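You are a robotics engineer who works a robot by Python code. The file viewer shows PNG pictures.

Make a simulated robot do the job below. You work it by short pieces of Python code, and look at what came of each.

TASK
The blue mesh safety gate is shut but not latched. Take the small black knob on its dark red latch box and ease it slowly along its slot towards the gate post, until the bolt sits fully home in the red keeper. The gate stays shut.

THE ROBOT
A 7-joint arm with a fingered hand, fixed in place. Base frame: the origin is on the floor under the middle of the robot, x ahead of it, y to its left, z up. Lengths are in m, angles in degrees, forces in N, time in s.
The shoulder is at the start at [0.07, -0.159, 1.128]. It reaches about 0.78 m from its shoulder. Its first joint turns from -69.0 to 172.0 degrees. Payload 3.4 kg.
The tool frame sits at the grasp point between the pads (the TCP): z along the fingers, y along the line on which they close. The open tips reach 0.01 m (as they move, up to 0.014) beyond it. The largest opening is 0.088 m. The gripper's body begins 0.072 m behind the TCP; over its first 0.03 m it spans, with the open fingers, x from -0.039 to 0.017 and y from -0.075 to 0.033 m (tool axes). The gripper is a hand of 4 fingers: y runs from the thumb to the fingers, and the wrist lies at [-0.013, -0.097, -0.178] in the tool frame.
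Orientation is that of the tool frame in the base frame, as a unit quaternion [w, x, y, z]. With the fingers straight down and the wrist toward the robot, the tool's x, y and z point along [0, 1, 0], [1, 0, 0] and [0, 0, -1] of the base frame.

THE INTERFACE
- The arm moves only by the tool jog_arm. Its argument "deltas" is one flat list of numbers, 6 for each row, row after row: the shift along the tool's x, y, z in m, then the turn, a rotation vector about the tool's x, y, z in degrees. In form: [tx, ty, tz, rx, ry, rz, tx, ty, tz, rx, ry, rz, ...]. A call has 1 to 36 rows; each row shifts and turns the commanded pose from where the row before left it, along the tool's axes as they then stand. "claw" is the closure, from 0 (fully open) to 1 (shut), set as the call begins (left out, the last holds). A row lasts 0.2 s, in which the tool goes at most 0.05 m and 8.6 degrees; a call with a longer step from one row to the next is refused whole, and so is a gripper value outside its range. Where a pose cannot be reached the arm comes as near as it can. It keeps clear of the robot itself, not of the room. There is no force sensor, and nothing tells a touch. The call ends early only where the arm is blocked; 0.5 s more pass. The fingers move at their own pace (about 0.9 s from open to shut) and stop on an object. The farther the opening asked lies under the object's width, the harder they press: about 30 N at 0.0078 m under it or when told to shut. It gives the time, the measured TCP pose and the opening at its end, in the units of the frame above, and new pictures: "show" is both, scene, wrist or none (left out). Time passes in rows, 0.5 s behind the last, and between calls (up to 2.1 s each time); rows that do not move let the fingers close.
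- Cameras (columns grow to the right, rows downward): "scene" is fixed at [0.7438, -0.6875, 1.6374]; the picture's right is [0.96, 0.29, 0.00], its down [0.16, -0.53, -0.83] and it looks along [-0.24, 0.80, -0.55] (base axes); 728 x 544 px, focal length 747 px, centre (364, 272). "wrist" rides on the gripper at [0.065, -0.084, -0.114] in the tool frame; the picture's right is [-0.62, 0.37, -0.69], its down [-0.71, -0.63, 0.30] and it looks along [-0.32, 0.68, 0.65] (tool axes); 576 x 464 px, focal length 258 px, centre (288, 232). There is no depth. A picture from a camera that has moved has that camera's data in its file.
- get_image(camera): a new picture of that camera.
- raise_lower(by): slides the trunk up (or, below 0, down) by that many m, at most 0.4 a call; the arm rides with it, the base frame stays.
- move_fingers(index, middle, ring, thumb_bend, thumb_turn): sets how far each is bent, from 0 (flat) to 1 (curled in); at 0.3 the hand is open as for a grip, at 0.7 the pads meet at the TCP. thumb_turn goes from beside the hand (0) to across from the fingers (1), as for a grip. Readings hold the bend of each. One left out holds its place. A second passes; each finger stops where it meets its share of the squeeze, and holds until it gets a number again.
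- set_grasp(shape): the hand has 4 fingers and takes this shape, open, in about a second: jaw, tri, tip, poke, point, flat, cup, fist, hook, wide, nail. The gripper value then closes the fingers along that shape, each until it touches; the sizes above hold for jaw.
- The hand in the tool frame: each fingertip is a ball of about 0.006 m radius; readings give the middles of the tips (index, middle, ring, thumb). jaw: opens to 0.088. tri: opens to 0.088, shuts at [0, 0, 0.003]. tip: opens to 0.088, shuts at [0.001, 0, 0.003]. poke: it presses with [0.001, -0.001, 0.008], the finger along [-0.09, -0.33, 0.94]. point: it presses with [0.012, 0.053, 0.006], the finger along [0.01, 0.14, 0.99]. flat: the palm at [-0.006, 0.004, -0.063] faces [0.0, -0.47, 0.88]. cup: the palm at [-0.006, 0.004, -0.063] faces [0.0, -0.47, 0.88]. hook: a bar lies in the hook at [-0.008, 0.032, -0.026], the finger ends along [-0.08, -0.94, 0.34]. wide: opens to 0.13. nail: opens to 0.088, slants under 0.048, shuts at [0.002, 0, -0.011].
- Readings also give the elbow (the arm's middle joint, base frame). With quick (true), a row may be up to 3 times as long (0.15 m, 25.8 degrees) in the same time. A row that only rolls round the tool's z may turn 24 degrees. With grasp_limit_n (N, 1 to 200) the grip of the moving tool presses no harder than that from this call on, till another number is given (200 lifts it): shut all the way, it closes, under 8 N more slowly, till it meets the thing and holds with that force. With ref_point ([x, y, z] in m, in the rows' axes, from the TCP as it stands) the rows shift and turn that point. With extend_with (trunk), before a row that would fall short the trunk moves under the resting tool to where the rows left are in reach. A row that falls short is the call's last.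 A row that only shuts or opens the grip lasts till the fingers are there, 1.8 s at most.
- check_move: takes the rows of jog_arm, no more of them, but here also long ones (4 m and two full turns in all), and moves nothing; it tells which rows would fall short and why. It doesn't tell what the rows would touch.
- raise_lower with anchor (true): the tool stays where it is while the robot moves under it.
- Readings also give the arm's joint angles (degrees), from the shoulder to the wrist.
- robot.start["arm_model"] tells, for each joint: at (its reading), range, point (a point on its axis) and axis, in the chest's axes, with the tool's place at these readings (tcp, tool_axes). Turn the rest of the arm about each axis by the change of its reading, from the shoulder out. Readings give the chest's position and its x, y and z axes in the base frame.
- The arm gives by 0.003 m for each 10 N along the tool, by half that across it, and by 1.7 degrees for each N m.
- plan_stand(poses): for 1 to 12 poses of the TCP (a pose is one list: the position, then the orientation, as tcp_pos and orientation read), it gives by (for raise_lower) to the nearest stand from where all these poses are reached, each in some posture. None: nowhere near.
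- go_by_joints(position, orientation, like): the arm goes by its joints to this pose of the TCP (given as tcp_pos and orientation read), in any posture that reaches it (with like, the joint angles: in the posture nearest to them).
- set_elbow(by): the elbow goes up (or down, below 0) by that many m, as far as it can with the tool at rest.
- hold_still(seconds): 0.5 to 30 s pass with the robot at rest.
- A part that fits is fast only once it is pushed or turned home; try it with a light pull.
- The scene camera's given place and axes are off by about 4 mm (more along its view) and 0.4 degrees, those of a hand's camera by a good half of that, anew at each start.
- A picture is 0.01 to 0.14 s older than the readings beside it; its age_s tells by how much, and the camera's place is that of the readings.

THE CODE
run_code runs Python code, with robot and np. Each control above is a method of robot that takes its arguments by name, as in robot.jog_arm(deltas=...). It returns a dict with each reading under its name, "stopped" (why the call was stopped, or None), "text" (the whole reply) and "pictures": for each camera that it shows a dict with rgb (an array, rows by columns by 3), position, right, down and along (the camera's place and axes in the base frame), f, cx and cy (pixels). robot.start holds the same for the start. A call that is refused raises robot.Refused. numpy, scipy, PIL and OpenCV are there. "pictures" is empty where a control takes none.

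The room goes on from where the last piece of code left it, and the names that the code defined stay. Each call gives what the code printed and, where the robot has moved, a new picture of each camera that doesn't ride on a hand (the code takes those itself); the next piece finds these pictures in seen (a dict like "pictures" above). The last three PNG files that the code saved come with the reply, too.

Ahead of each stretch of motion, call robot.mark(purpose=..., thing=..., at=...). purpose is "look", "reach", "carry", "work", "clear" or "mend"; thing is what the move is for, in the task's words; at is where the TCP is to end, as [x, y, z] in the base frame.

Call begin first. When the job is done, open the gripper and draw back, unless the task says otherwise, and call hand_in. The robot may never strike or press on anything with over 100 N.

Request:
begin()

```text
The code runs in /workdir/runs/start0.
clock: 0.0
tcp_pos: [0.4165, -0.1873, 1.3442]
orientation: [0.0, 0.707, 0.708, 0.001]
opening: 0.0876
shape: jaw
bend: [0.3, 0.3, 0.3, 0.3, 0.97]
fingertips: [[0.0051, 0.0491, 0.0022], [-0.0096, 0.05, 0.0032], [-0.022, 0.0494, -0.0004], [0.0004, -0.0501, 0.001]]
joint angles: [169.6, 42.1, 56.2, 82.0, -59.8, -92.1, 31.2]
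elbow: [0.1243, -0.3261, 1.3446]
trunk travel left (down, up): [-0.75, 0.09]
chest position: [0.0006, -0.0017, 1.1271]
chest axes: [[1.0, 0.0004, -0.0001], [-0.0004, 1.0, 0.0013], [0.0001, -0.0013, 1.0]]
at 0 s; pictures: scene
```

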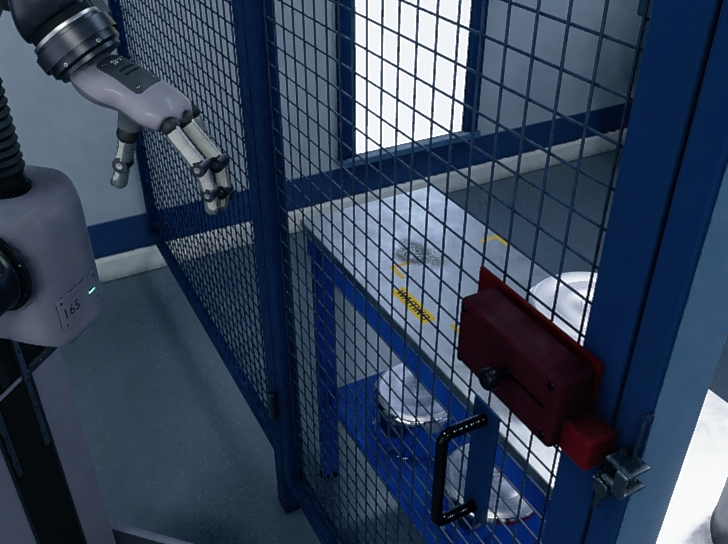

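```python
import numpy as np, json
from PIL import Image
print(robot.start.keys())
print(robot.start['arm_model'])
s=robot.get_image(camera='scene'); w=robot.get_image(camera='wrist')
print(s.keys())
S=s['pictures']['scene']; W=w['pictures']['wrist']
print({k:v for k,v in S.items() if k!='rgb'}); print({k:v for k,v in W.items() if k!='rgb'})
Image.fromarray(S['rgb']).crop((420,240,680,540)).resize((1040,1200),Image.LANCZOS).point(lambda v:int(255*(v/255)**0.6)).save('s.png')
Image.fromarray(W['rgb']).resize((1152,928),Image.LANCZOS).save('w.png')
```

```text
dict_keys(['stopped', 'text', 'clock', 'tcp_pos', 'orientation', 'opening', 'shape', 'bend', 'fingertips', 'joint angles', 'elbow', 'trunk travel left (down, up)', 'chest position', 'chest axes', 'pictures', 'arm_model'])
{'at': [169.59, 42.09, 56.21, 82.05, -59.83, -92.09, 31.17], 'range': [[-66.0, 170.0], [-23.0, 147.0], [-147.0, 147.0], [2.0, 144.0], [-164.0, 164.0], [-115.0, 115.0], [-172.0, 172.0]], 'point': [[0.0698, -0.0907, 0.0004], [0.0698, -0.1573, 0.0005], [0.0811, -0.2135, 0.0618], [0.1258, -0.3269, 0.2177], [0.1888, -0.2998, 0.2874], [0.32, -0.1966, 0.3954], [0.3531, -0.1966, 0.3515]], 'axis': [[0.0, -1.0, 0.0013], [0.9836, -0.0002, -0.1806], [0.134, -0.6693, 0.7308], [-0.7501, 0.4135, 0.5162], [0.66, 0.5188, 0.5434], [0.4143, -0.8547, 0.3128], [0.6023, -0.0003, -0.7983]], 'slides': [False, False, False, False, False, False, False], 'tcp': [0.4169, -0.1841, 0.2176], 'tool_axes': [[-0.0013, 1.0, -0.0013], [1.0, 0.0013, 0.0005], [0.0005, -0.0013, -1.0]]}
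dict_keys(['stopped', 'text', 'taken', 'pictures'])
{'position': array([ 0.7438, -0.6875,  1.6374]), 'right': array([0.9563, 0.2925, 0.    ]), 'down': array([ 0.1616, -0.5282, -0.8336]), 'along': array([-0.2438,  0.7971, -0.5524]), 'f': 747.3, 'cx': 364.0, 'cy': 272.0, 'age_s': 0.053}
{'position': array([ 0.3329, -0.1208,  1.4565]), 'right': array([ 0.3694, -0.6202,  0.6919]), 'down': array([-0.6282, -0.7154, -0.3059]), 'along': array([ 0.6848, -0.3217, -0.6539]), 'f': 257.8, 'cx': 288.0, 'cy': 232.0, 'age_s': 0.04}
at 0 s; pictures: s.png, w.png
```

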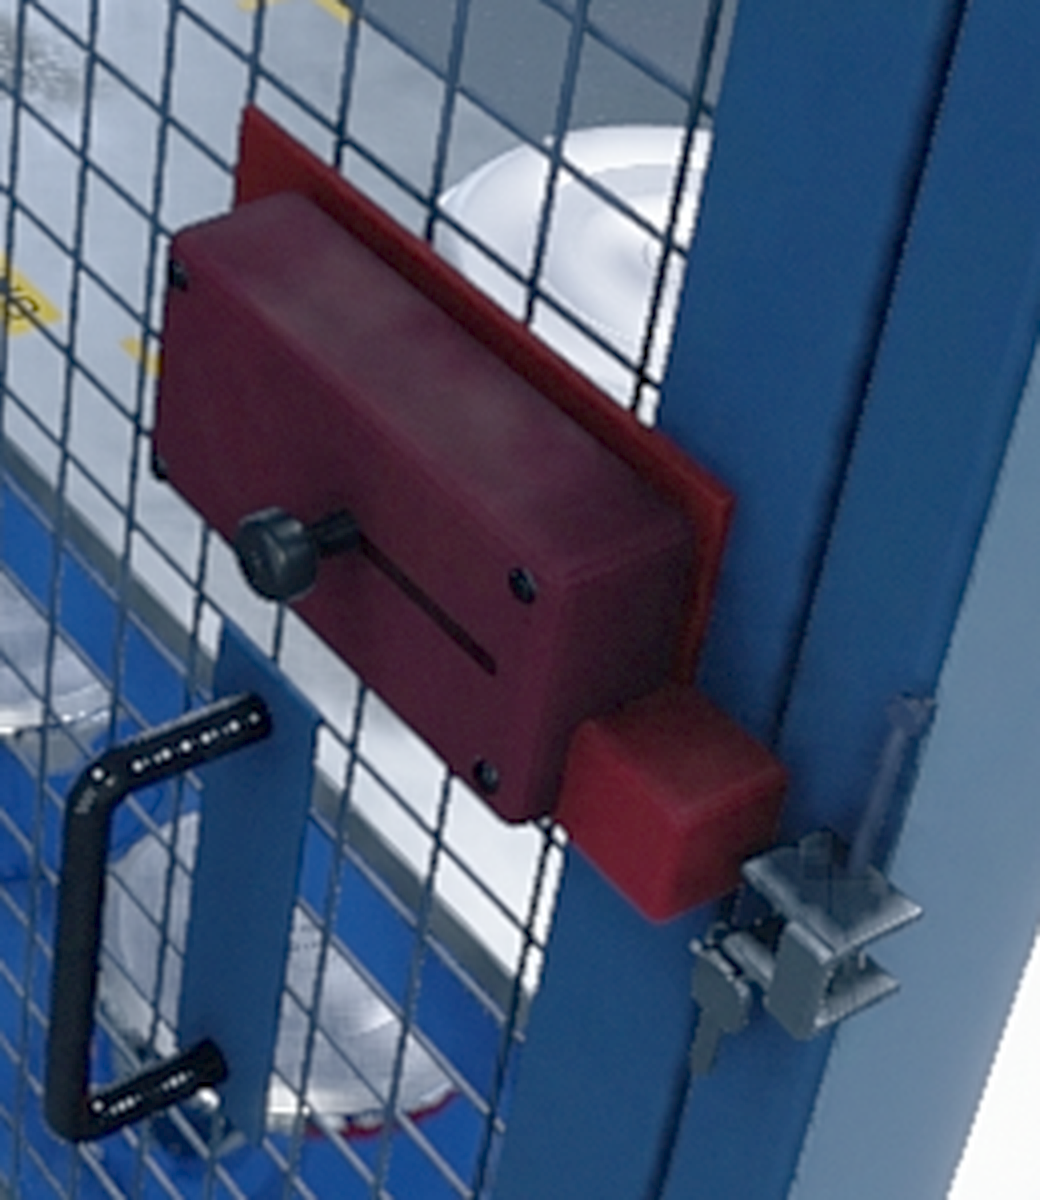

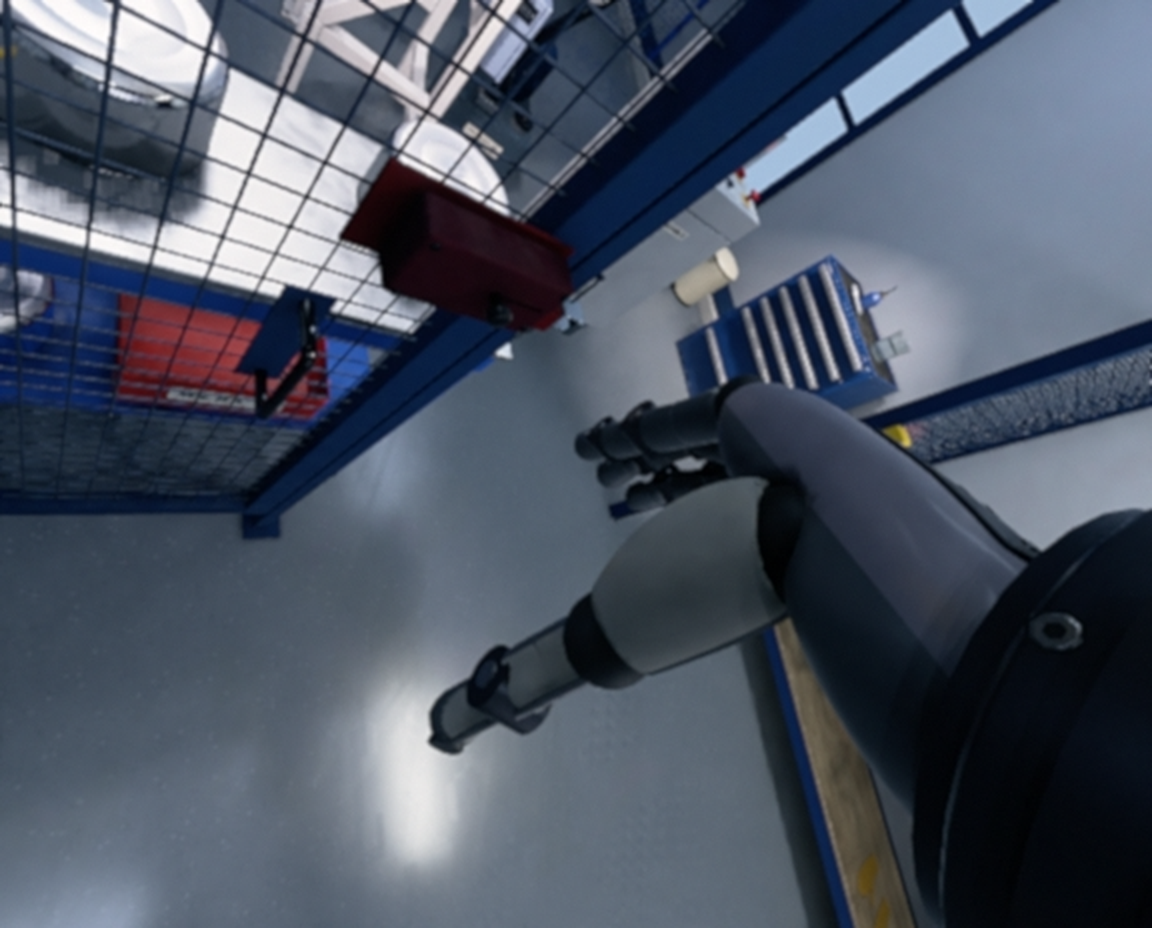

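```python
def avg(cam,n=6):
    ps=[robot.get_image(camera=cam)['pictures'][cam] for i in range(n)]
    p=dict(ps[0]); p['rgb']=np.mean([q['rgb'].astype(float) for q in ps],axis=0); return p
def crop(P,box,k,name,g=0.55):
    a=(255*(np.clip(P['rgb'],0,255)/255.)**g).astype(np.uint8)
    im=Image.fromarray(a).crop(box); im=im.resize((im.width*k,im.height*k),Image.BICUBIC); im.save(name)
S0=avg('scene'); W0=avg('wrist')
crop(W0,(160,70,310,190),8,'w.png',0.5)
crop(S0,(450,330,660,510),6,'s.png',0.5)
crop(S0,(0,0,728,544),2,'s2.png',0.6)
```

```text
at 0 s; pictures: w.png, s.png, s2.png
```

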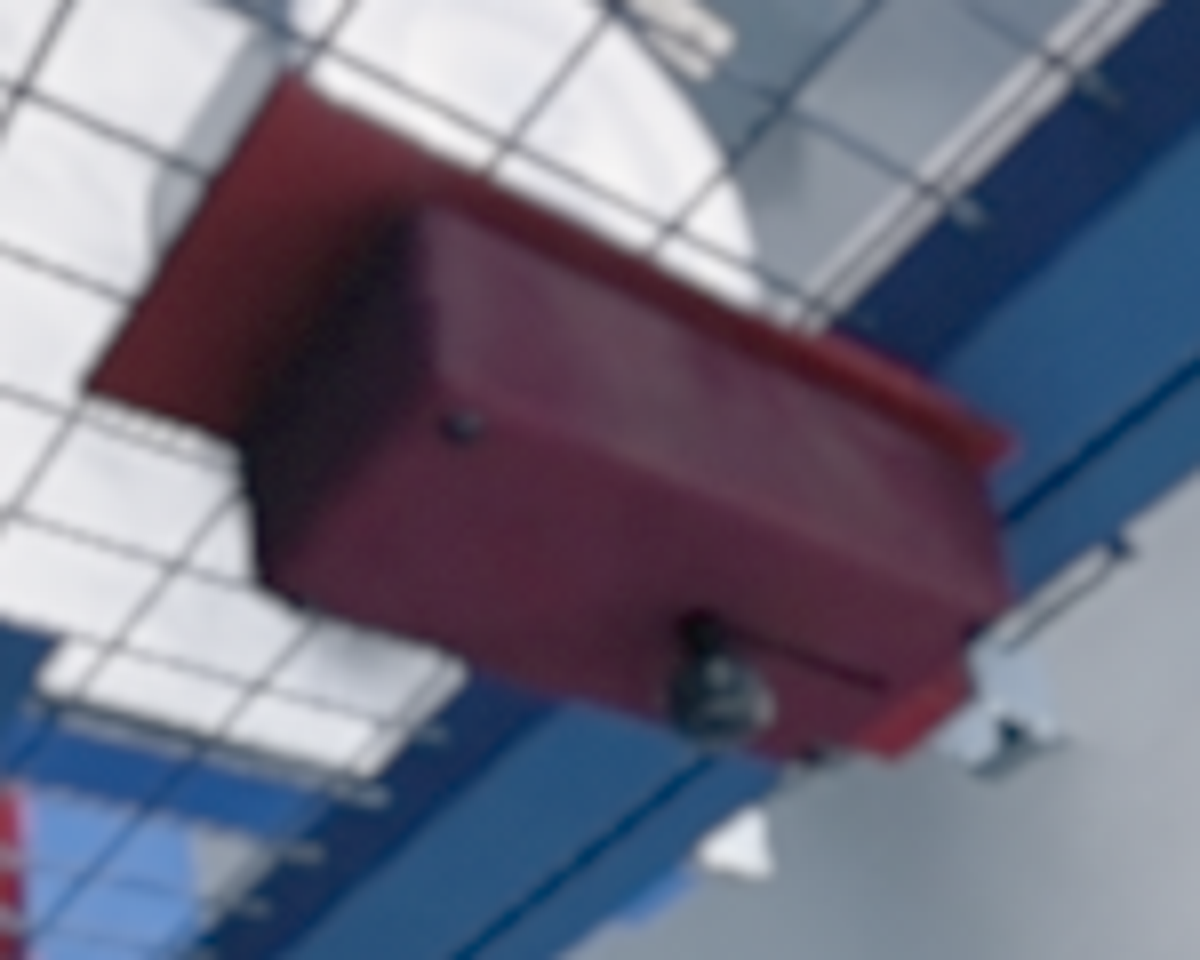

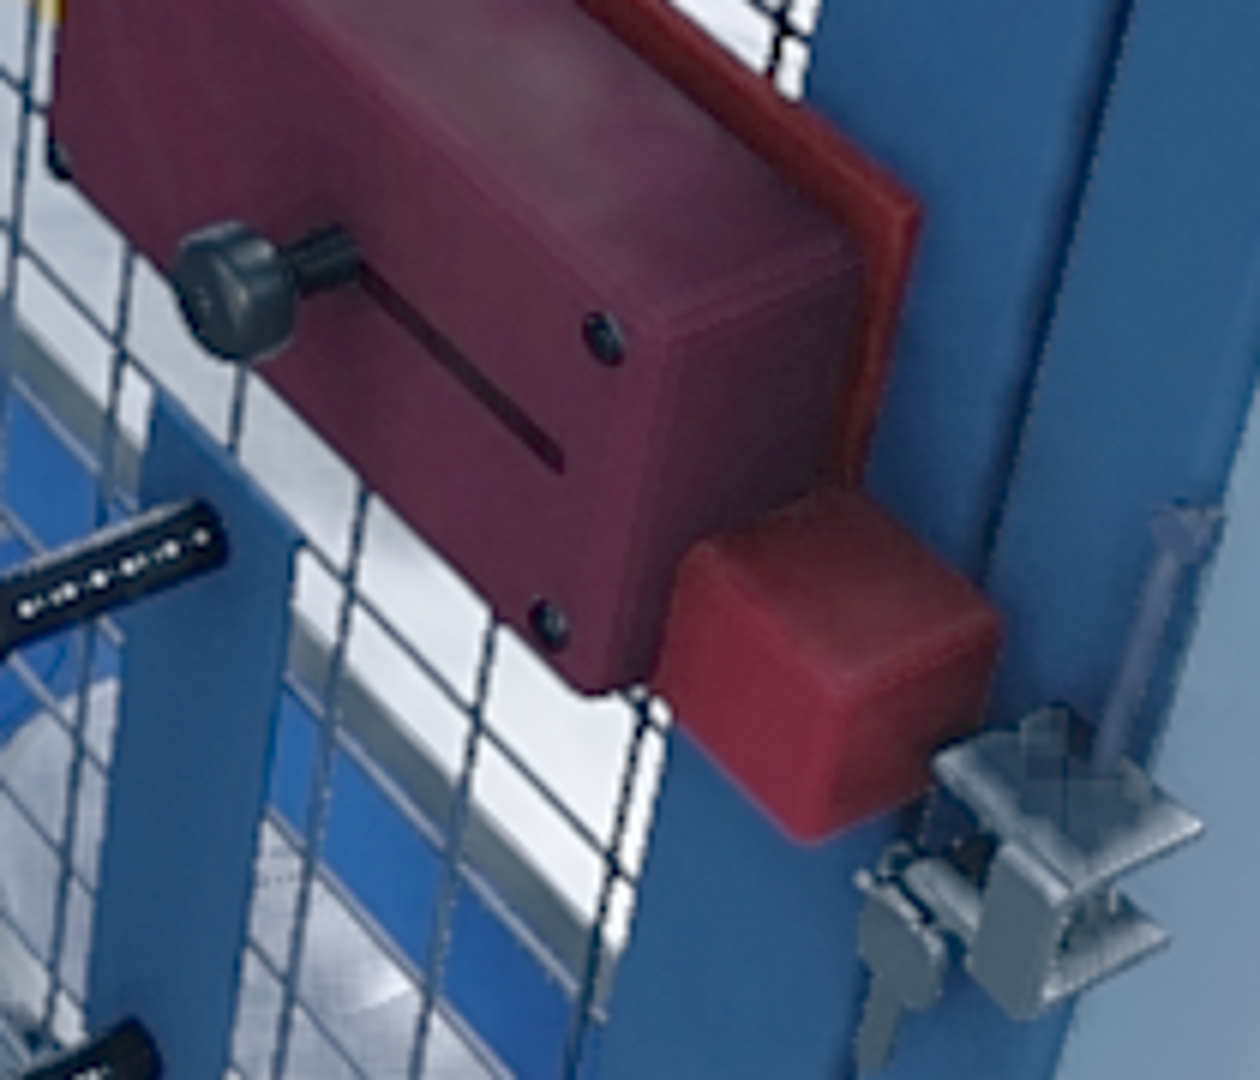

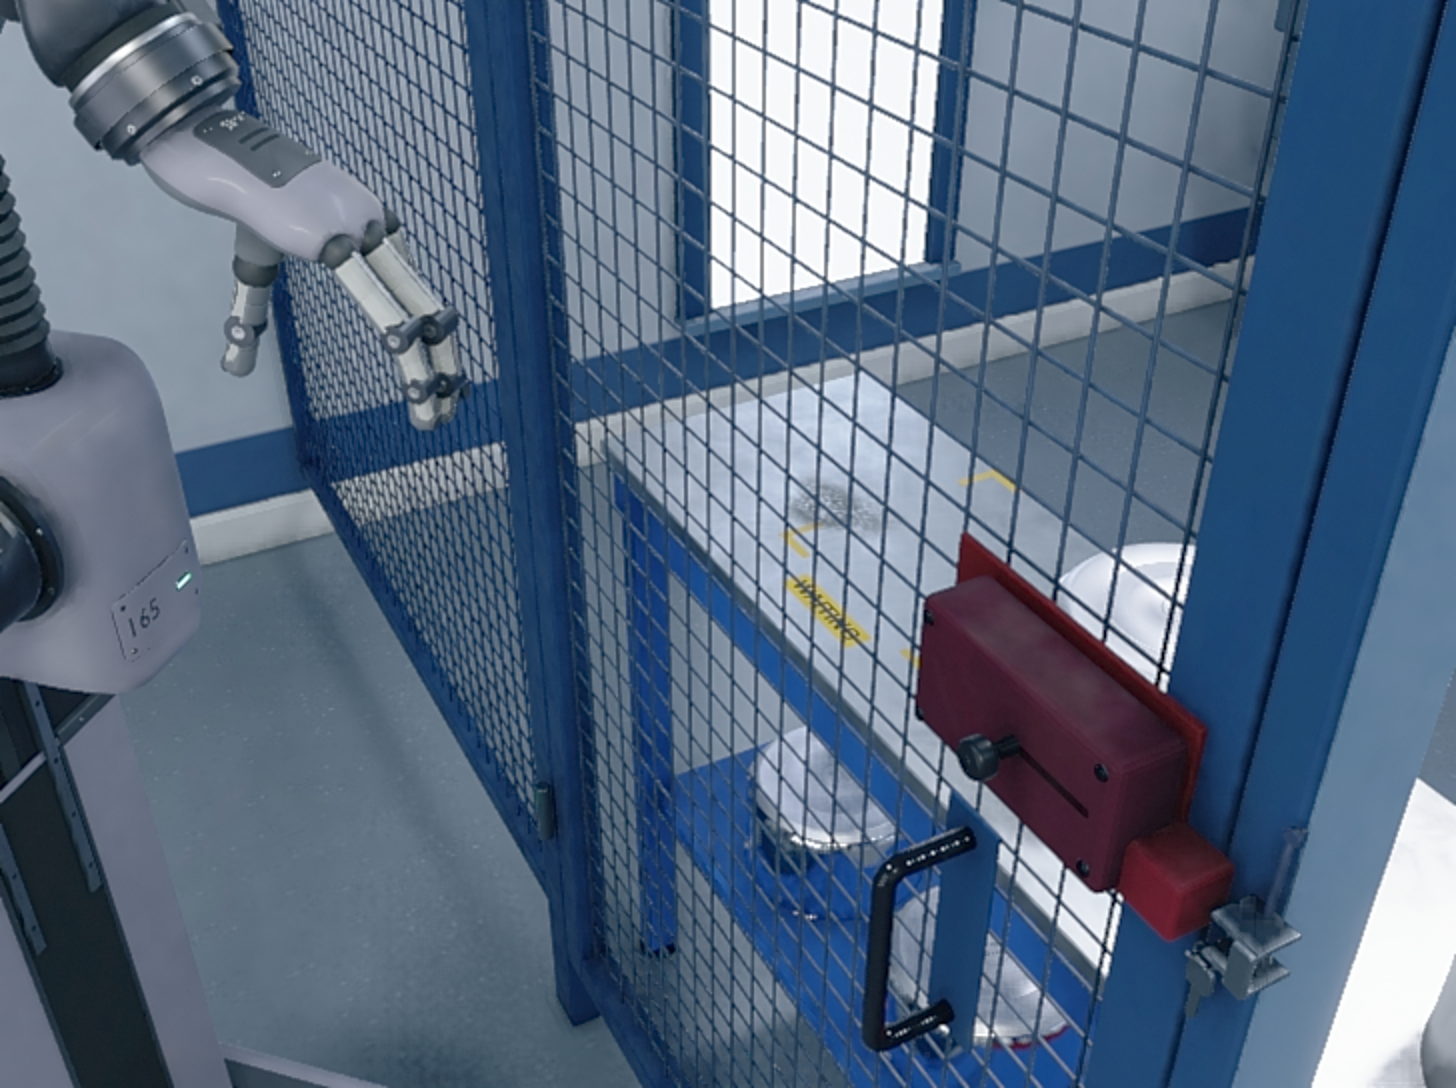

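```python
def ray(P,u,v):
    d=P['along']+P['right']*(u-P['cx'])/P['f']+P['down']*(v-P['cy'])/P['f']; return np.array(P['position']),d/np.linalg.norm(d)
def tri(*obs):
    A=np.zeros((3,3));b=np.zeros(3);rs=[ray(*o) for o in obs]
    for o,d in rs:
        M=np.eye(3)-np.outer(d,d);A+=M;b+=M@o
    p=np.linalg.solve(A,b)
    return p,[round(float(np.linalg.norm(np.cross(p-o,d))),4) for o,d in rs]
def proj(P,p):
    q=np.array(p)-P['position'];z=q@P['along'];return np.array([P['cx']+P['f']*(q@P['right'])/z,P['cy']+P['f']*(q@P['down'])/z])
pts={'plTL':((482,265.75),(196.25,79)),'plTR':((603.25,364.25),(286.9,125)),'sTL':((464.25,308),(217.5,123.1)),'sTR':((550.5,385.75),(281.9,149)),'sBL':((459.5,356.25),(196.9,145.4)),'sBR':((541.5,433.75),(261.5,164.6)),'knob':((489.2,378.7),(249.75,156.9)),'stem':((507.5,372.5),(247.5,148.75)),'slotend':((543.7,407.5),(271,156))}
T={}
for k,(a,b) in pts.items():
    T[k],e=tri((S0,*a),(W0,*b));print(k,T[k].round(4),e)
```

```text
plTL [ 0.6677 -0.0037  1.1971] [0.0003, 0.0003]
plTR [ 0.799  -0.1314  1.1954] [0.0005, 0.0005]
sTL [ 0.6608 -0.0628  1.1809] [0.0, 0.0]
sTR [ 0.7567 -0.1575  1.1811] [0.0004, 0.0004]
sBL [ 0.6604 -0.0619  1.1158] [0.0002, 0.0002]
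sBR [ 0.7564 -0.1574  1.1203] [0.0006, 0.0006]
knob [ 0.7006 -0.131   1.1536] [0.0009, 0.0009]
stem [ 0.7152 -0.1171  1.1517] [0.001, 0.001]
slotend [ 0.7545 -0.1557  1.1526] [0.0001, 0.0001]
at 0 s; pictures: none, as the robot has not moved
```

```python
from scipy.spatial.transform import Rotation as Rot, Slerp
def Rq(q): return Rot.from_quat([q[1],q[2],q[3],q[0]]).as_matrix()
def qR(R):
    q=Rot.from_matrix(R).as_quat(); return [q[3],q[0],q[1],q[2]]
def rows(poses):
    out=[]
    for (p0,R0),(p1,R1) in zip(poses[:-1],poses[1:]):
        out+=list(R0.T@(p1-p0))+list(np.degrees(Rot.from_matrix(R0.T@R1).as_rotvec()))
    return [float(x) for x in out]
a=np.radians(-44.5); U=np.array([np.cos(a),np.sin(a),0]); N=np.array([-np.sin(a),np.cos(a),0]); Z=np.array([0,0,1.])
for k,p in T.items(): print(k,round(p@U,4),round(p@N,4),round(p[2],4))
# vanishing check of gate direction from single-view horizontal lines
def hdir(P,a,b):
    n=np.cross(ray(P,*a)[1],ray(P,*b)[1]); d=np.cross(n,Z); return np.degrees(np.arctan(d[1]/d[0]))
print('dirs',hdir(S0,(482,265.75),(603.25,364.25)),hdir(S0,(464.25,308),(550.5,385.75)),hdir(S0,(459.5,356.25),(541.5,433.75)),hdir(S0,(510,375.5),(543.3,407)))
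R1=np.column_stack([Z,U,N])
K=np.array([0.7006,-0.131,1.152])
p0=np.array(robot.start['tcp_pos']);R0=Rq(robot.start['orientation'])
pre=K-0.06*N
def ease(t): return t*t*(3-2*t)
def path(p0,R0,p1,R1,n,c=None):
    sl=Slerp([0,1],Rot.from_matrix([R0,R1])); ps=[]
    for i in range(n+1):
        s=ease(i/n)
        p=p0+(p1-p0)*s if c is None else (1-s)**2*p0+2*s*(1-s)*c+s*s*p1
        ps.append((p,sl(s).as_matrix()))
    return ps
P1=path(p0,R0,pre,R1,20,c=pre-0.10*N+0.02*Z)
r=rows(P1); print(np.round(np.array(r).reshape(-1,6),3))
print(robot.check_move(deltas=r+[0,0,0.06,0,0,0, 0,0.055,0,0,0,0, 0,0,-0.1,0,0,0])['text'])
print(robot.plan_stand(poses=[list(pre)+qR(R1),list(K)+qR(R1),list(K+0.055*U)+qR(R1)])['text'])
```

```text
plTL 0.4788 0.4654 1.1971
plTR 0.662 0.4663 1.1954
sTL 0.5153 0.4183 1.1809
sTR 0.6501 0.418 1.1811
sBL 0.5145 0.4188 1.1158
sBR 0.6499 0.4179 1.1203
knob 0.5915 0.3977 1.1536
stem 0.5922 0.4178 1.1517
slotend 0.6473 0.4178 1.1526
dirs -44.631661705525055 -44.377787282409564 -42.989352015757035 -44.48194312271169
[[-1.000e-03  2.000e-03  2.000e-03 -2.520e-01  6.160e-01  2.530e-01]
 [-2.000e-03  7.000e-03  7.000e-03 -7.220e-01  1.762e+00  7.240e-01]
 [-4.000e-03  1.100e-02  1.100e-02 -1.140e+00  2.781e+00  1.142e+00]
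 [-5.000e-03  1.400e-02  1.400e-02 -1.505e+00  3.672e+00  1.508e+00]
 [-6.000e-03  1.600e-02  1.600e-02 -1.819e+00  4.437e+00  1.822e+00]
 [-6.000e-03  1.700e-02  1.800e-02 -2.080e+00  5.073e+00  2.084e+00]
 [-7.000e-03  1.800e-02  1.800e-02 -2.289e+00  5.583e+00  2.293e+00]
 [-7.000e-03  1.700e-02  1.900e-02 -2.445e+00  5.965e+00  2.450e+00]
 [-7.000e-03  1.600e-02  1.800e-02 -2.550e+00  6.220e+00  2.555e+00]
 [-6.000e-03  1.500e-02  1.800e-02 -2.602e+00  6.347e+00  2.607e+00]
 [-5.000e-03  1.300e-02  1.700e-02 -2.602e+00  6.347e+00  2.607e+00]
 [-5.000e-03  1.100e-02  1.600e-02 -2.550e+00  6.220e+00  2.555e+00]
 [-4.000e-03  9.000e-03  1.500e-02 -2.445e+00  5.965e+00  2.450e+00]
 [-3.000e-03  7.000e-03  1.400e-02 -2.289e+00  5.583e+00  2.293e+00]
 [-2.000e-03  5.000e-03  1.200e-02 -2.080e+00  5.073e+00  2.084e+00]
 [-2.000e-03  3.000e-03  1.100e-02 -1.819e+00  4.437e+00  1.822e+00]
 [-2.000e-03  2.000e-03  9.000e-03 -1.505e+00  3.672e+00  1.508e+00]
 [-1.000e-03  1.000e-03  7.000e-03 -1.140e+00  2.781e+00  1.142e+00]
 [-1.000e-03  0.000e+00  4.000e-03 -7.220e-01  1.762e+00  7.240e-01]
 [-0.000e+00  0.000e+00  1.000e-03 -2.520e-01  6.160e-01  2.530e-01]]
every row is in reach
fingertips at the last pose, as now bent (base frame): [[0.707, -0.273, 1.157], [0.708, -0.273, 1.143], [0.706, -0.275, 1.129], [0.636, -0.204, 1.152]]
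by: 0.0
at 0 s; pictures: scene
```

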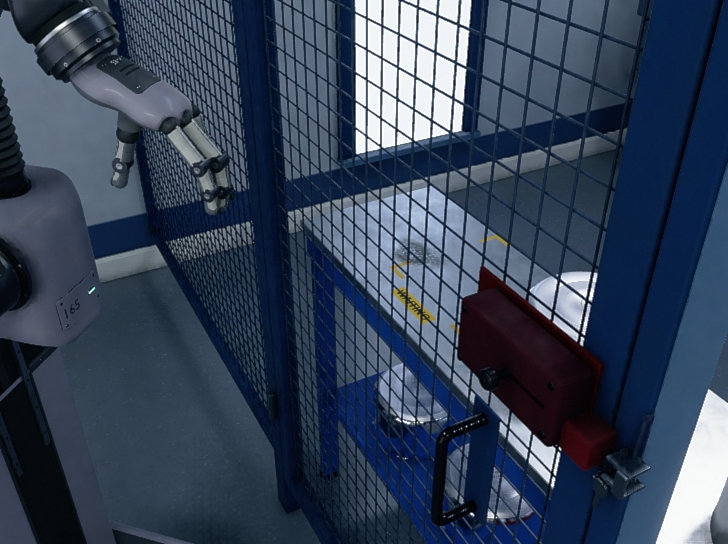

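```python
robot.mark(purpose='reach',thing='small black knob on the latch box',at=[float(x) for x in pre])
m=robot.jog_arm(deltas=r,claw=0.4)
print(m['text'])
cmd=(pre.copy(),R1.copy())
print('err',np.array(m['tcp_pos'])-pre, np.degrees(Rot.from_matrix(R1.T@Rq(m['orientation'])).as_rotvec()))
S1=avg('scene');W1=avg('wrist')
crop(W1,(0,0,576,464),2,'w.png',0.55)
crop(S1,(330,250,680,544),4,'s.png',0.55)
print(proj(W1,K))
```

```text
clock: 5.2
tcp_pos: [0.6593, -0.1724, 1.1518]
orientation: [-0.275, 0.652, 0.273, 0.651]
opening: 0.0525
shape: jaw
bend: [0.46, 0.46, 0.46, 0.46, 0.99]
fingertips: [[0.0045, 0.032, 0.0041], [-0.008, 0.0329, 0.0031], [-0.0232, 0.0328, 0.0005], [-0.0001, -0.0328, 0.0017]]
joint angles: [59.3, 56.5, 131.9, 102.7, -164.0, -34.1, 145.8]
elbow: [0.2293, -0.3785, 1.0564]
joints allow a turn about the tool's z of: [140.0, 0.0]
trunk travel left (down, up): [-0.75, 0.09]
chest position: [-0.0, -0.0022, 1.127]
chest axes: [[1.0, 0.0, -0.0007], [0.0, 1.0, 0.0014], [0.0007, -0.0014, 1.0]]
err [ 0.00075456  0.00139503 -0.0002    ] [ 0.12012049 -0.01206102  0.18086889]
[223.38045351 291.82712512]
at 5 s; pictures: scene, w.png, s.png
```

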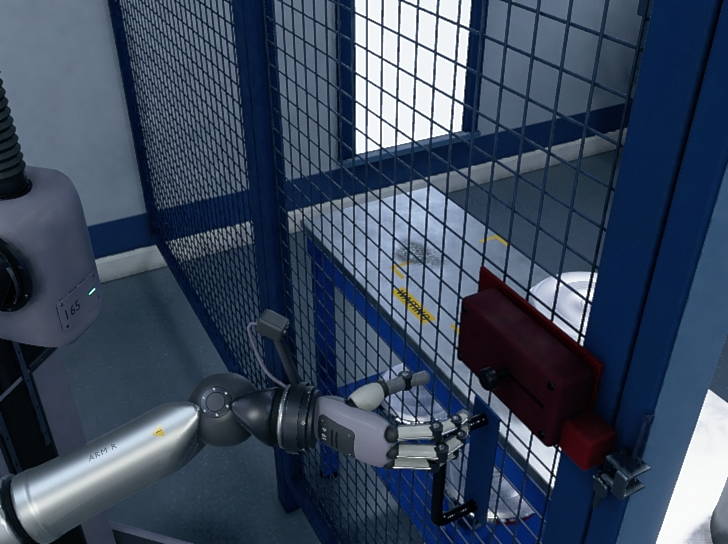

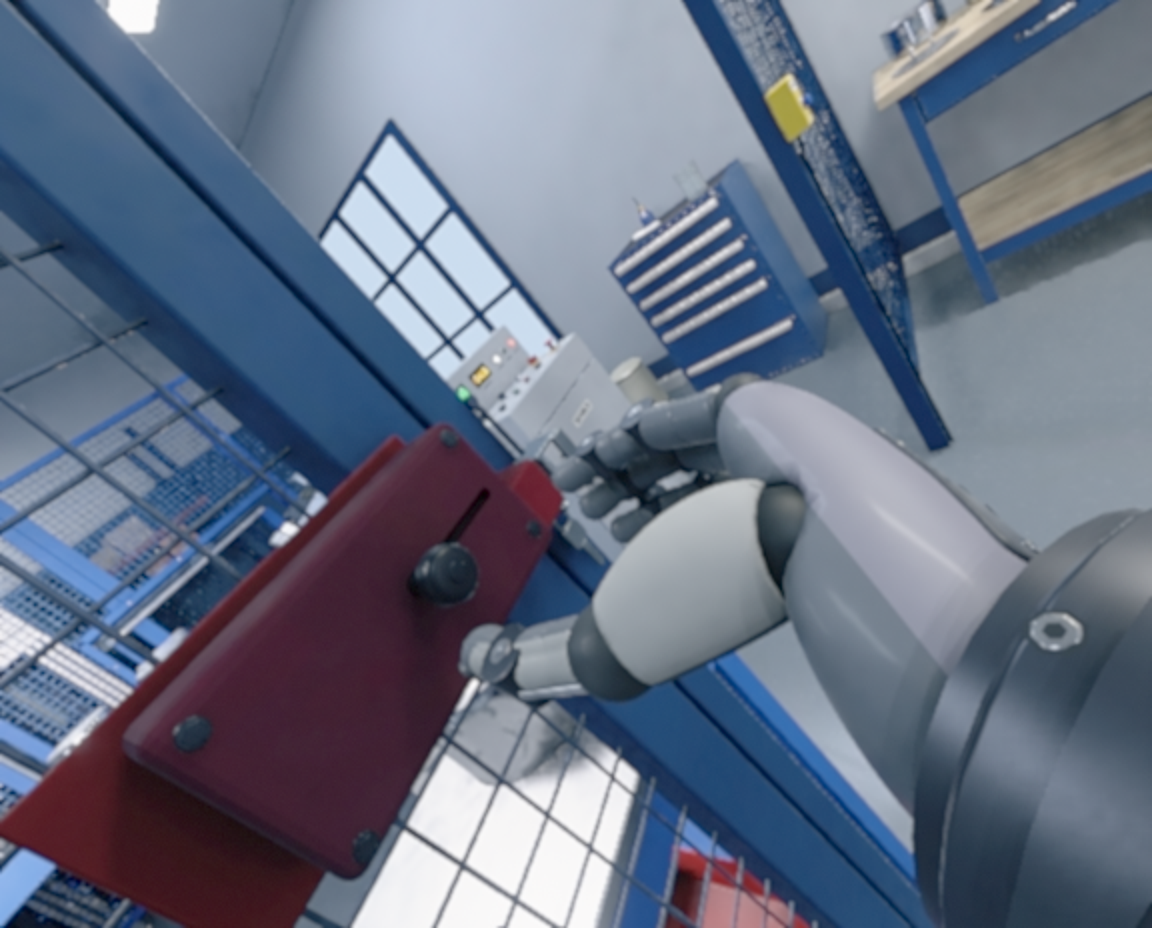

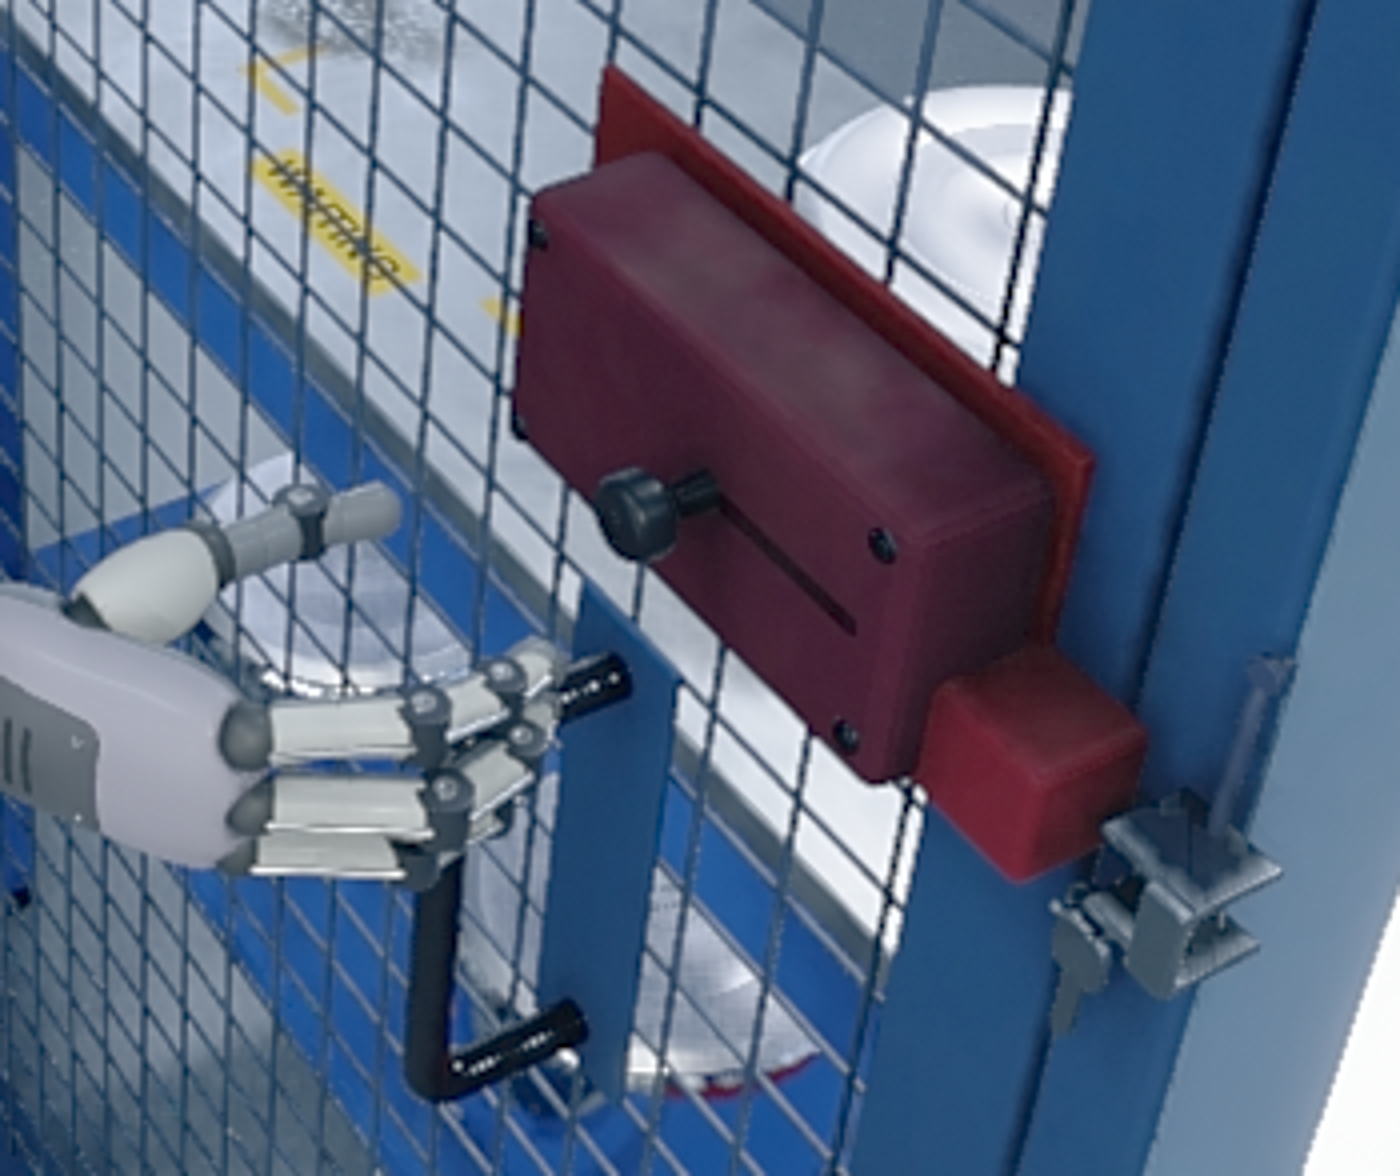

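```python
from PIL import ImageDraw
def tips(m):
    R=Rq(m['orientation']);return [np.array(m['tcp_pos'])+R@np.array(t) for t in m['fingertips']]
def crop2(P,box,k,name,pts=(),g=0.5,rad=None):
    a=(255*(np.clip(P['rgb'],0,255)/255.)**g).astype(np.uint8)
    im=Image.fromarray(a).crop(box); im=im.resize((im.width*k,im.height*k),Image.BICUBIC); d=ImageDraw.Draw(im)
    for p in pts:
        u,v=(proj(P,p)-box[:2])*k
        d.line([u-6,v,u+6,v],fill='yellow');d.line([u,v-6,u,v+6],fill='yellow')
        if rad:
            rr=rad*P['f']/((p-P['position'])@P['along'])*k; d.ellipse([u-rr,v-rr,u+rr,v+rr],outline='lime')
    im.save(name)
m1=m
crop2(W1,(180,200,330,360),8,'w.png',tips(m)+list(T.values()),rad=0.006)
crop2(S1,(390,350,520,460),9,'s.png',tips(m),rad=0.006)
crop2(S0,(90,150,260,230),7,'s2.png',tips(robot.start),rad=0.006)
```

```text
at 5 s; pictures: w.png, s.png, s2.png
```

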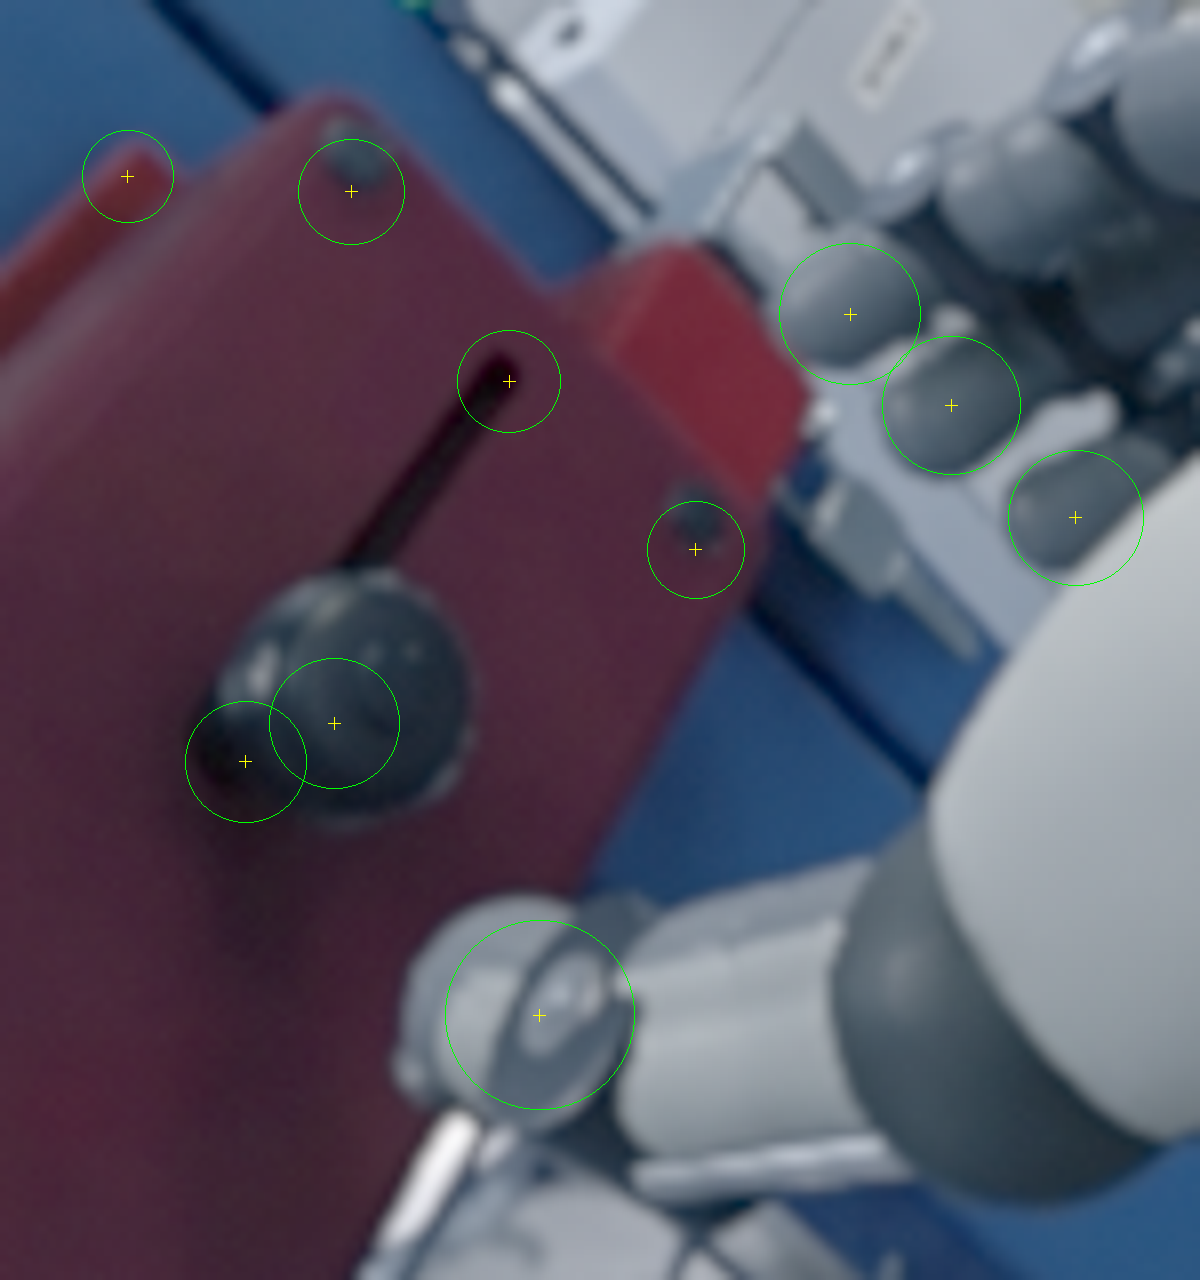

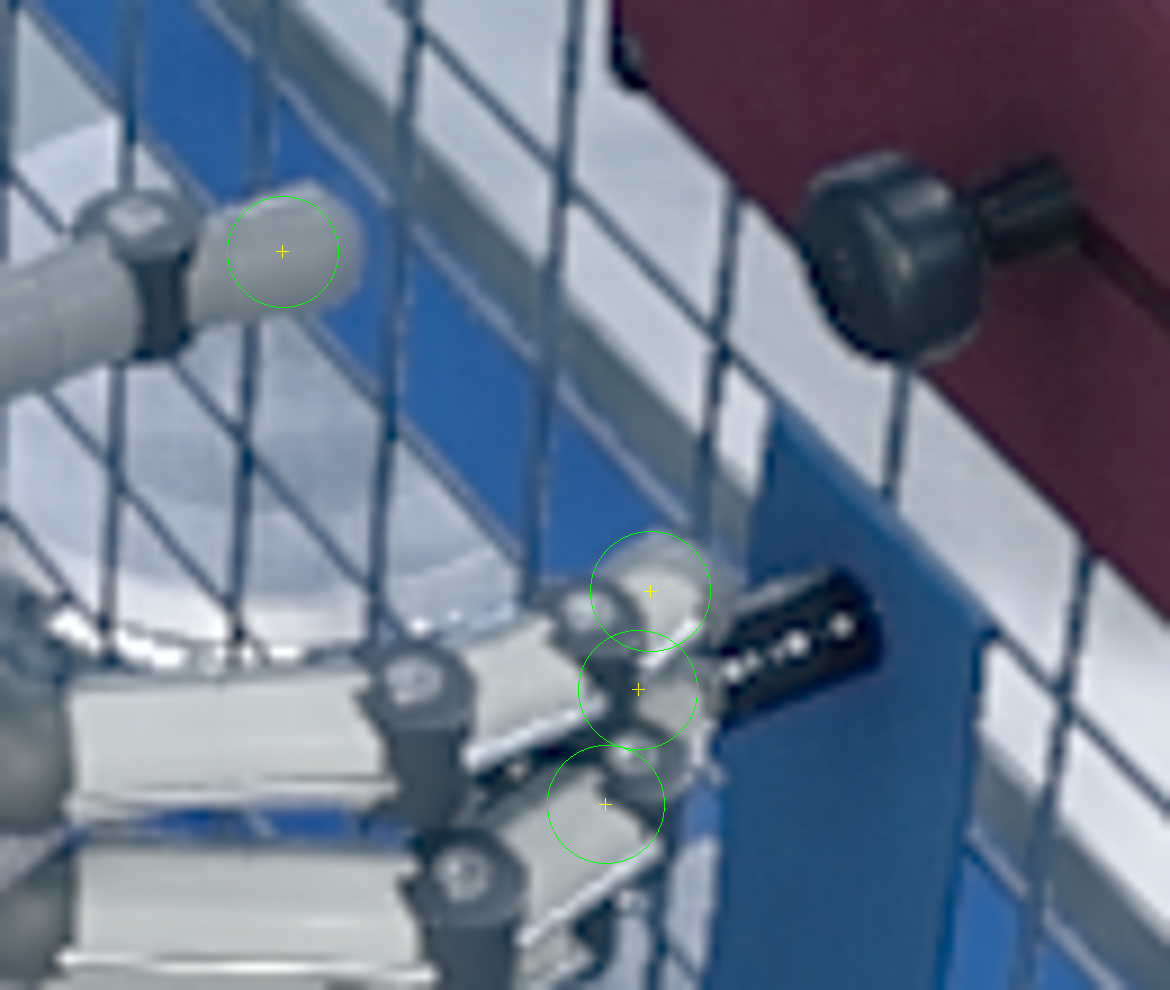

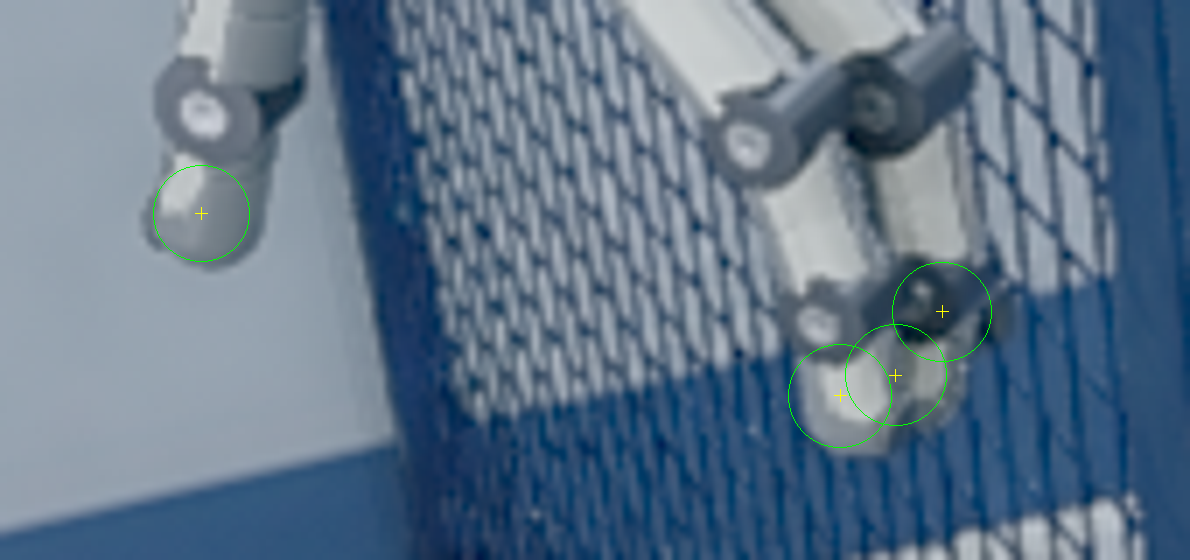

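```python
from scipy.optimize import least_squares
w1={'sTR':(224,219.75),'sBR':(267.1,264.1),'plTR':(197.9,219),'slotend':(243.1,245.25),'knob':(223.25,287.1),'sTL':(95.5,366.5),'sBL':(182.5,423)}
names=[k for k in pts if k!='stem']
def adj(P,d):
    C=np.column_stack([P['right'],P['down'],P['along']]);C2=C@Rot.from_rotvec(d[3:]).as_matrix()
    Q=dict(P);Q['position']=P['position']+C@d[:3];Q['right'],Q['down'],Q['along']=C2.T;return Q
t0=tips(robot.start);t1=tips(m1)
def res(x):
    s=adj(S0,x[:6]);a0=adj(W0,x[6:12]);a1=adj(W1,x[6:12]);X=x[12:].reshape(-1,3);r=[]
    for k,p in zip(names,X):
        r+=list((proj(s,p)-pts[k][0])/0.6)+list((proj(a0,p)-pts[k][1])/0.8)
        if k in w1: r+=list((proj(a1,p)-w1[k])/0.8)
    for p,o in [(t1[0],(285.6,237.75)),(t1[1],(299,250.6)),(t1[2],(314.75,263.75))]: r+=list((proj(a1,p)-o)/1.5)
    for p,o in [(t1[3],(423.7,377.2)),(t1[0],(464.2,415.6)),(t0[3],(119.3,180.4)),(t0[2],(211.4,207.6))]: r+=list((proj(s,p)-o)/1.3)
    r+=list(x[:3]/0.004)+list(x[3:6]/np.radians(.4))+list(x[6:9]/0.0022)+list(x[9:12]/np.radians(.25))
    return np.array(r)
sol=least_squares(res,np.concatenate([np.zeros(12)]+[T[k] for k in names]),x_scale=0.001)
print(sol.cost,sol.x[:12].round(4))
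X=dict(zip(names,sol.x[12:].reshape(-1,3)))
for k,p in X.items(): print(k,p.round(4),round(p@U,4),round(p@N,4))
ds,dw=sol.x[:6],sol.x[6:12]
print('tcp',np.array(m1['tcp_pos'])@U,np.array(m1['tcp_pos'])@N)
Sa=adj(S0,ds)
def onN(P,uv,n):
    o,d=ray(P,*uv);p=o+d*(n-o@N)/(d@N);return np.array([p@U,p@N,p[2]])
nf=np.mean([X[k]@N for k in ['sTL','sTR','sBL','sBR']])
print('stem base',onN(Sa,(507.5,372.5),nf),'slot end',onN(Sa,(543.7,407.5),nf))
print('keeper corner',tri((Sa,450+838/6,330+690/6),(adj(W1,dw),180+678/8,200+245/8))[0]@np.column_stack([U,N,Z]))
print('key',tri((Sa,450+870/6,330+1065/6),(adj(W1,dw),180+970/8,200+652/8))[0]@np.column_stack([U,N,Z]))
```

```text
7.473339653915343 [-0.0013 -0.0001  0.0005 -0.0002  0.0004  0.0029 -0.0002  0.0004 -0.0018
 -0.0033  0.0037  0.0007]
plTL [ 0.667  -0.0053  1.1977] 0.4795 0.4637
plTR [ 0.7978 -0.134   1.1963] 0.6629 0.4636
sTL [ 0.66   -0.0651  1.182 ] 0.5164 0.4162
sTR [ 0.7554 -0.16    1.1828] 0.6509 0.4154
sBL [ 0.6595 -0.0644  1.1169] 0.5155 0.4163
sBR [ 0.7551 -0.1602  1.1226] 0.6509 0.4151
knob [ 0.6991 -0.1331  1.1541] 0.5919 0.3951
slotend [ 0.7531 -0.1572  1.1535] 0.6473 0.4157
tcp 0.5910827782926462 0.3391451005187108
stem base [0.59331731 0.41574951 1.15387699] slot end [0.64727484 0.41574951 1.15286982]
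keeper corner [0.6936572  0.43175958 1.1384773 ]
key [0.69997619 0.4523142  1.04869048]
at 5 s; pictures: none, as the robot has not moved
```

```python
B=np.column_stack([U,N,Z])
G=B@np.array([0.592,0.3925,1.1545])
d=G-cmd[0]
n=8;ps=[]
for i in range(n+1):
    s=ease(i/n); s2=ease(min(1,i/4))
    ps.append((cmd[0]+N*(d@N)*s+(d-N*(d@N))*s2,R1))
r=rows(ps)
c=robot.check_move(deltas=r+[0,0.056,0,0,0,0,0,0,-0.1,0,0,0]);print(c['text'])
if 'every row is in reach' in c['text']:
    robot.mark(purpose='reach',thing='small black knob on the latch box',at=[float(x) for x in G])
    m=robot.jog_arm(deltas=r);cmd=(G.copy(),R1)
    print(m['text']);print(np.array(m['tcp_pos'])@B,np.degrees(Rot.from_matrix(R1.T@Rq(m['orientation'])).as_rotvec()))
    S2=avg('scene');W2=avg('wrist')
    crop2(adj(W2,dw),(160,170,360,370),6,'w.png',tips(m)+[X['knob']])
    crop2(adj(S2,ds),(420,320,600,470),7,'s.png',tips(m)+[X['knob']])
```

```text
every row is in reach
fingertips at the last pose, as now bent (base frame): [[0.693, -0.265, 1.16], [0.694, -0.266, 1.146], [0.692, -0.268, 1.132], [0.646, -0.22, 1.155]]
clock: 7.3
tcp_pos: [0.6999, -0.1349, 1.1545]
orientation: [-0.275, 0.653, 0.274, 0.651]
opening: 0.0525
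shape: jaw
bend: [0.46, 0.46, 0.46, 0.46, 0.99]
fingertips: [[0.0045, 0.032, 0.0041], [-0.008, 0.0329, 0.0031], [-0.0232, 0.0328, 0.0005], [-0.0001, -0.0328, 0.0017]]
joint angles: [55.5, 38.3, 143.8, 92.7, -163.5, -37.5, 128.2]
elbow: [0.2702, -0.3214, 1.0137]
joints allow a turn about the tool's z of: [130.0, 0.0]
trunk travel left (down, up): [-0.75, 0.09]
chest position: [0.0008, -0.0008, 1.1259]
chest axes: [[1.0, 0.0, -0.0009], [0.0, 1.0, 0.0011], [0.0009, -0.0011, 1.0]]
[0.59375665 0.39434891 1.1545    ] [ 0.16337955 -0.11806079  0.13733129]
at 7 s; pictures: scene, w.png, s.png
```

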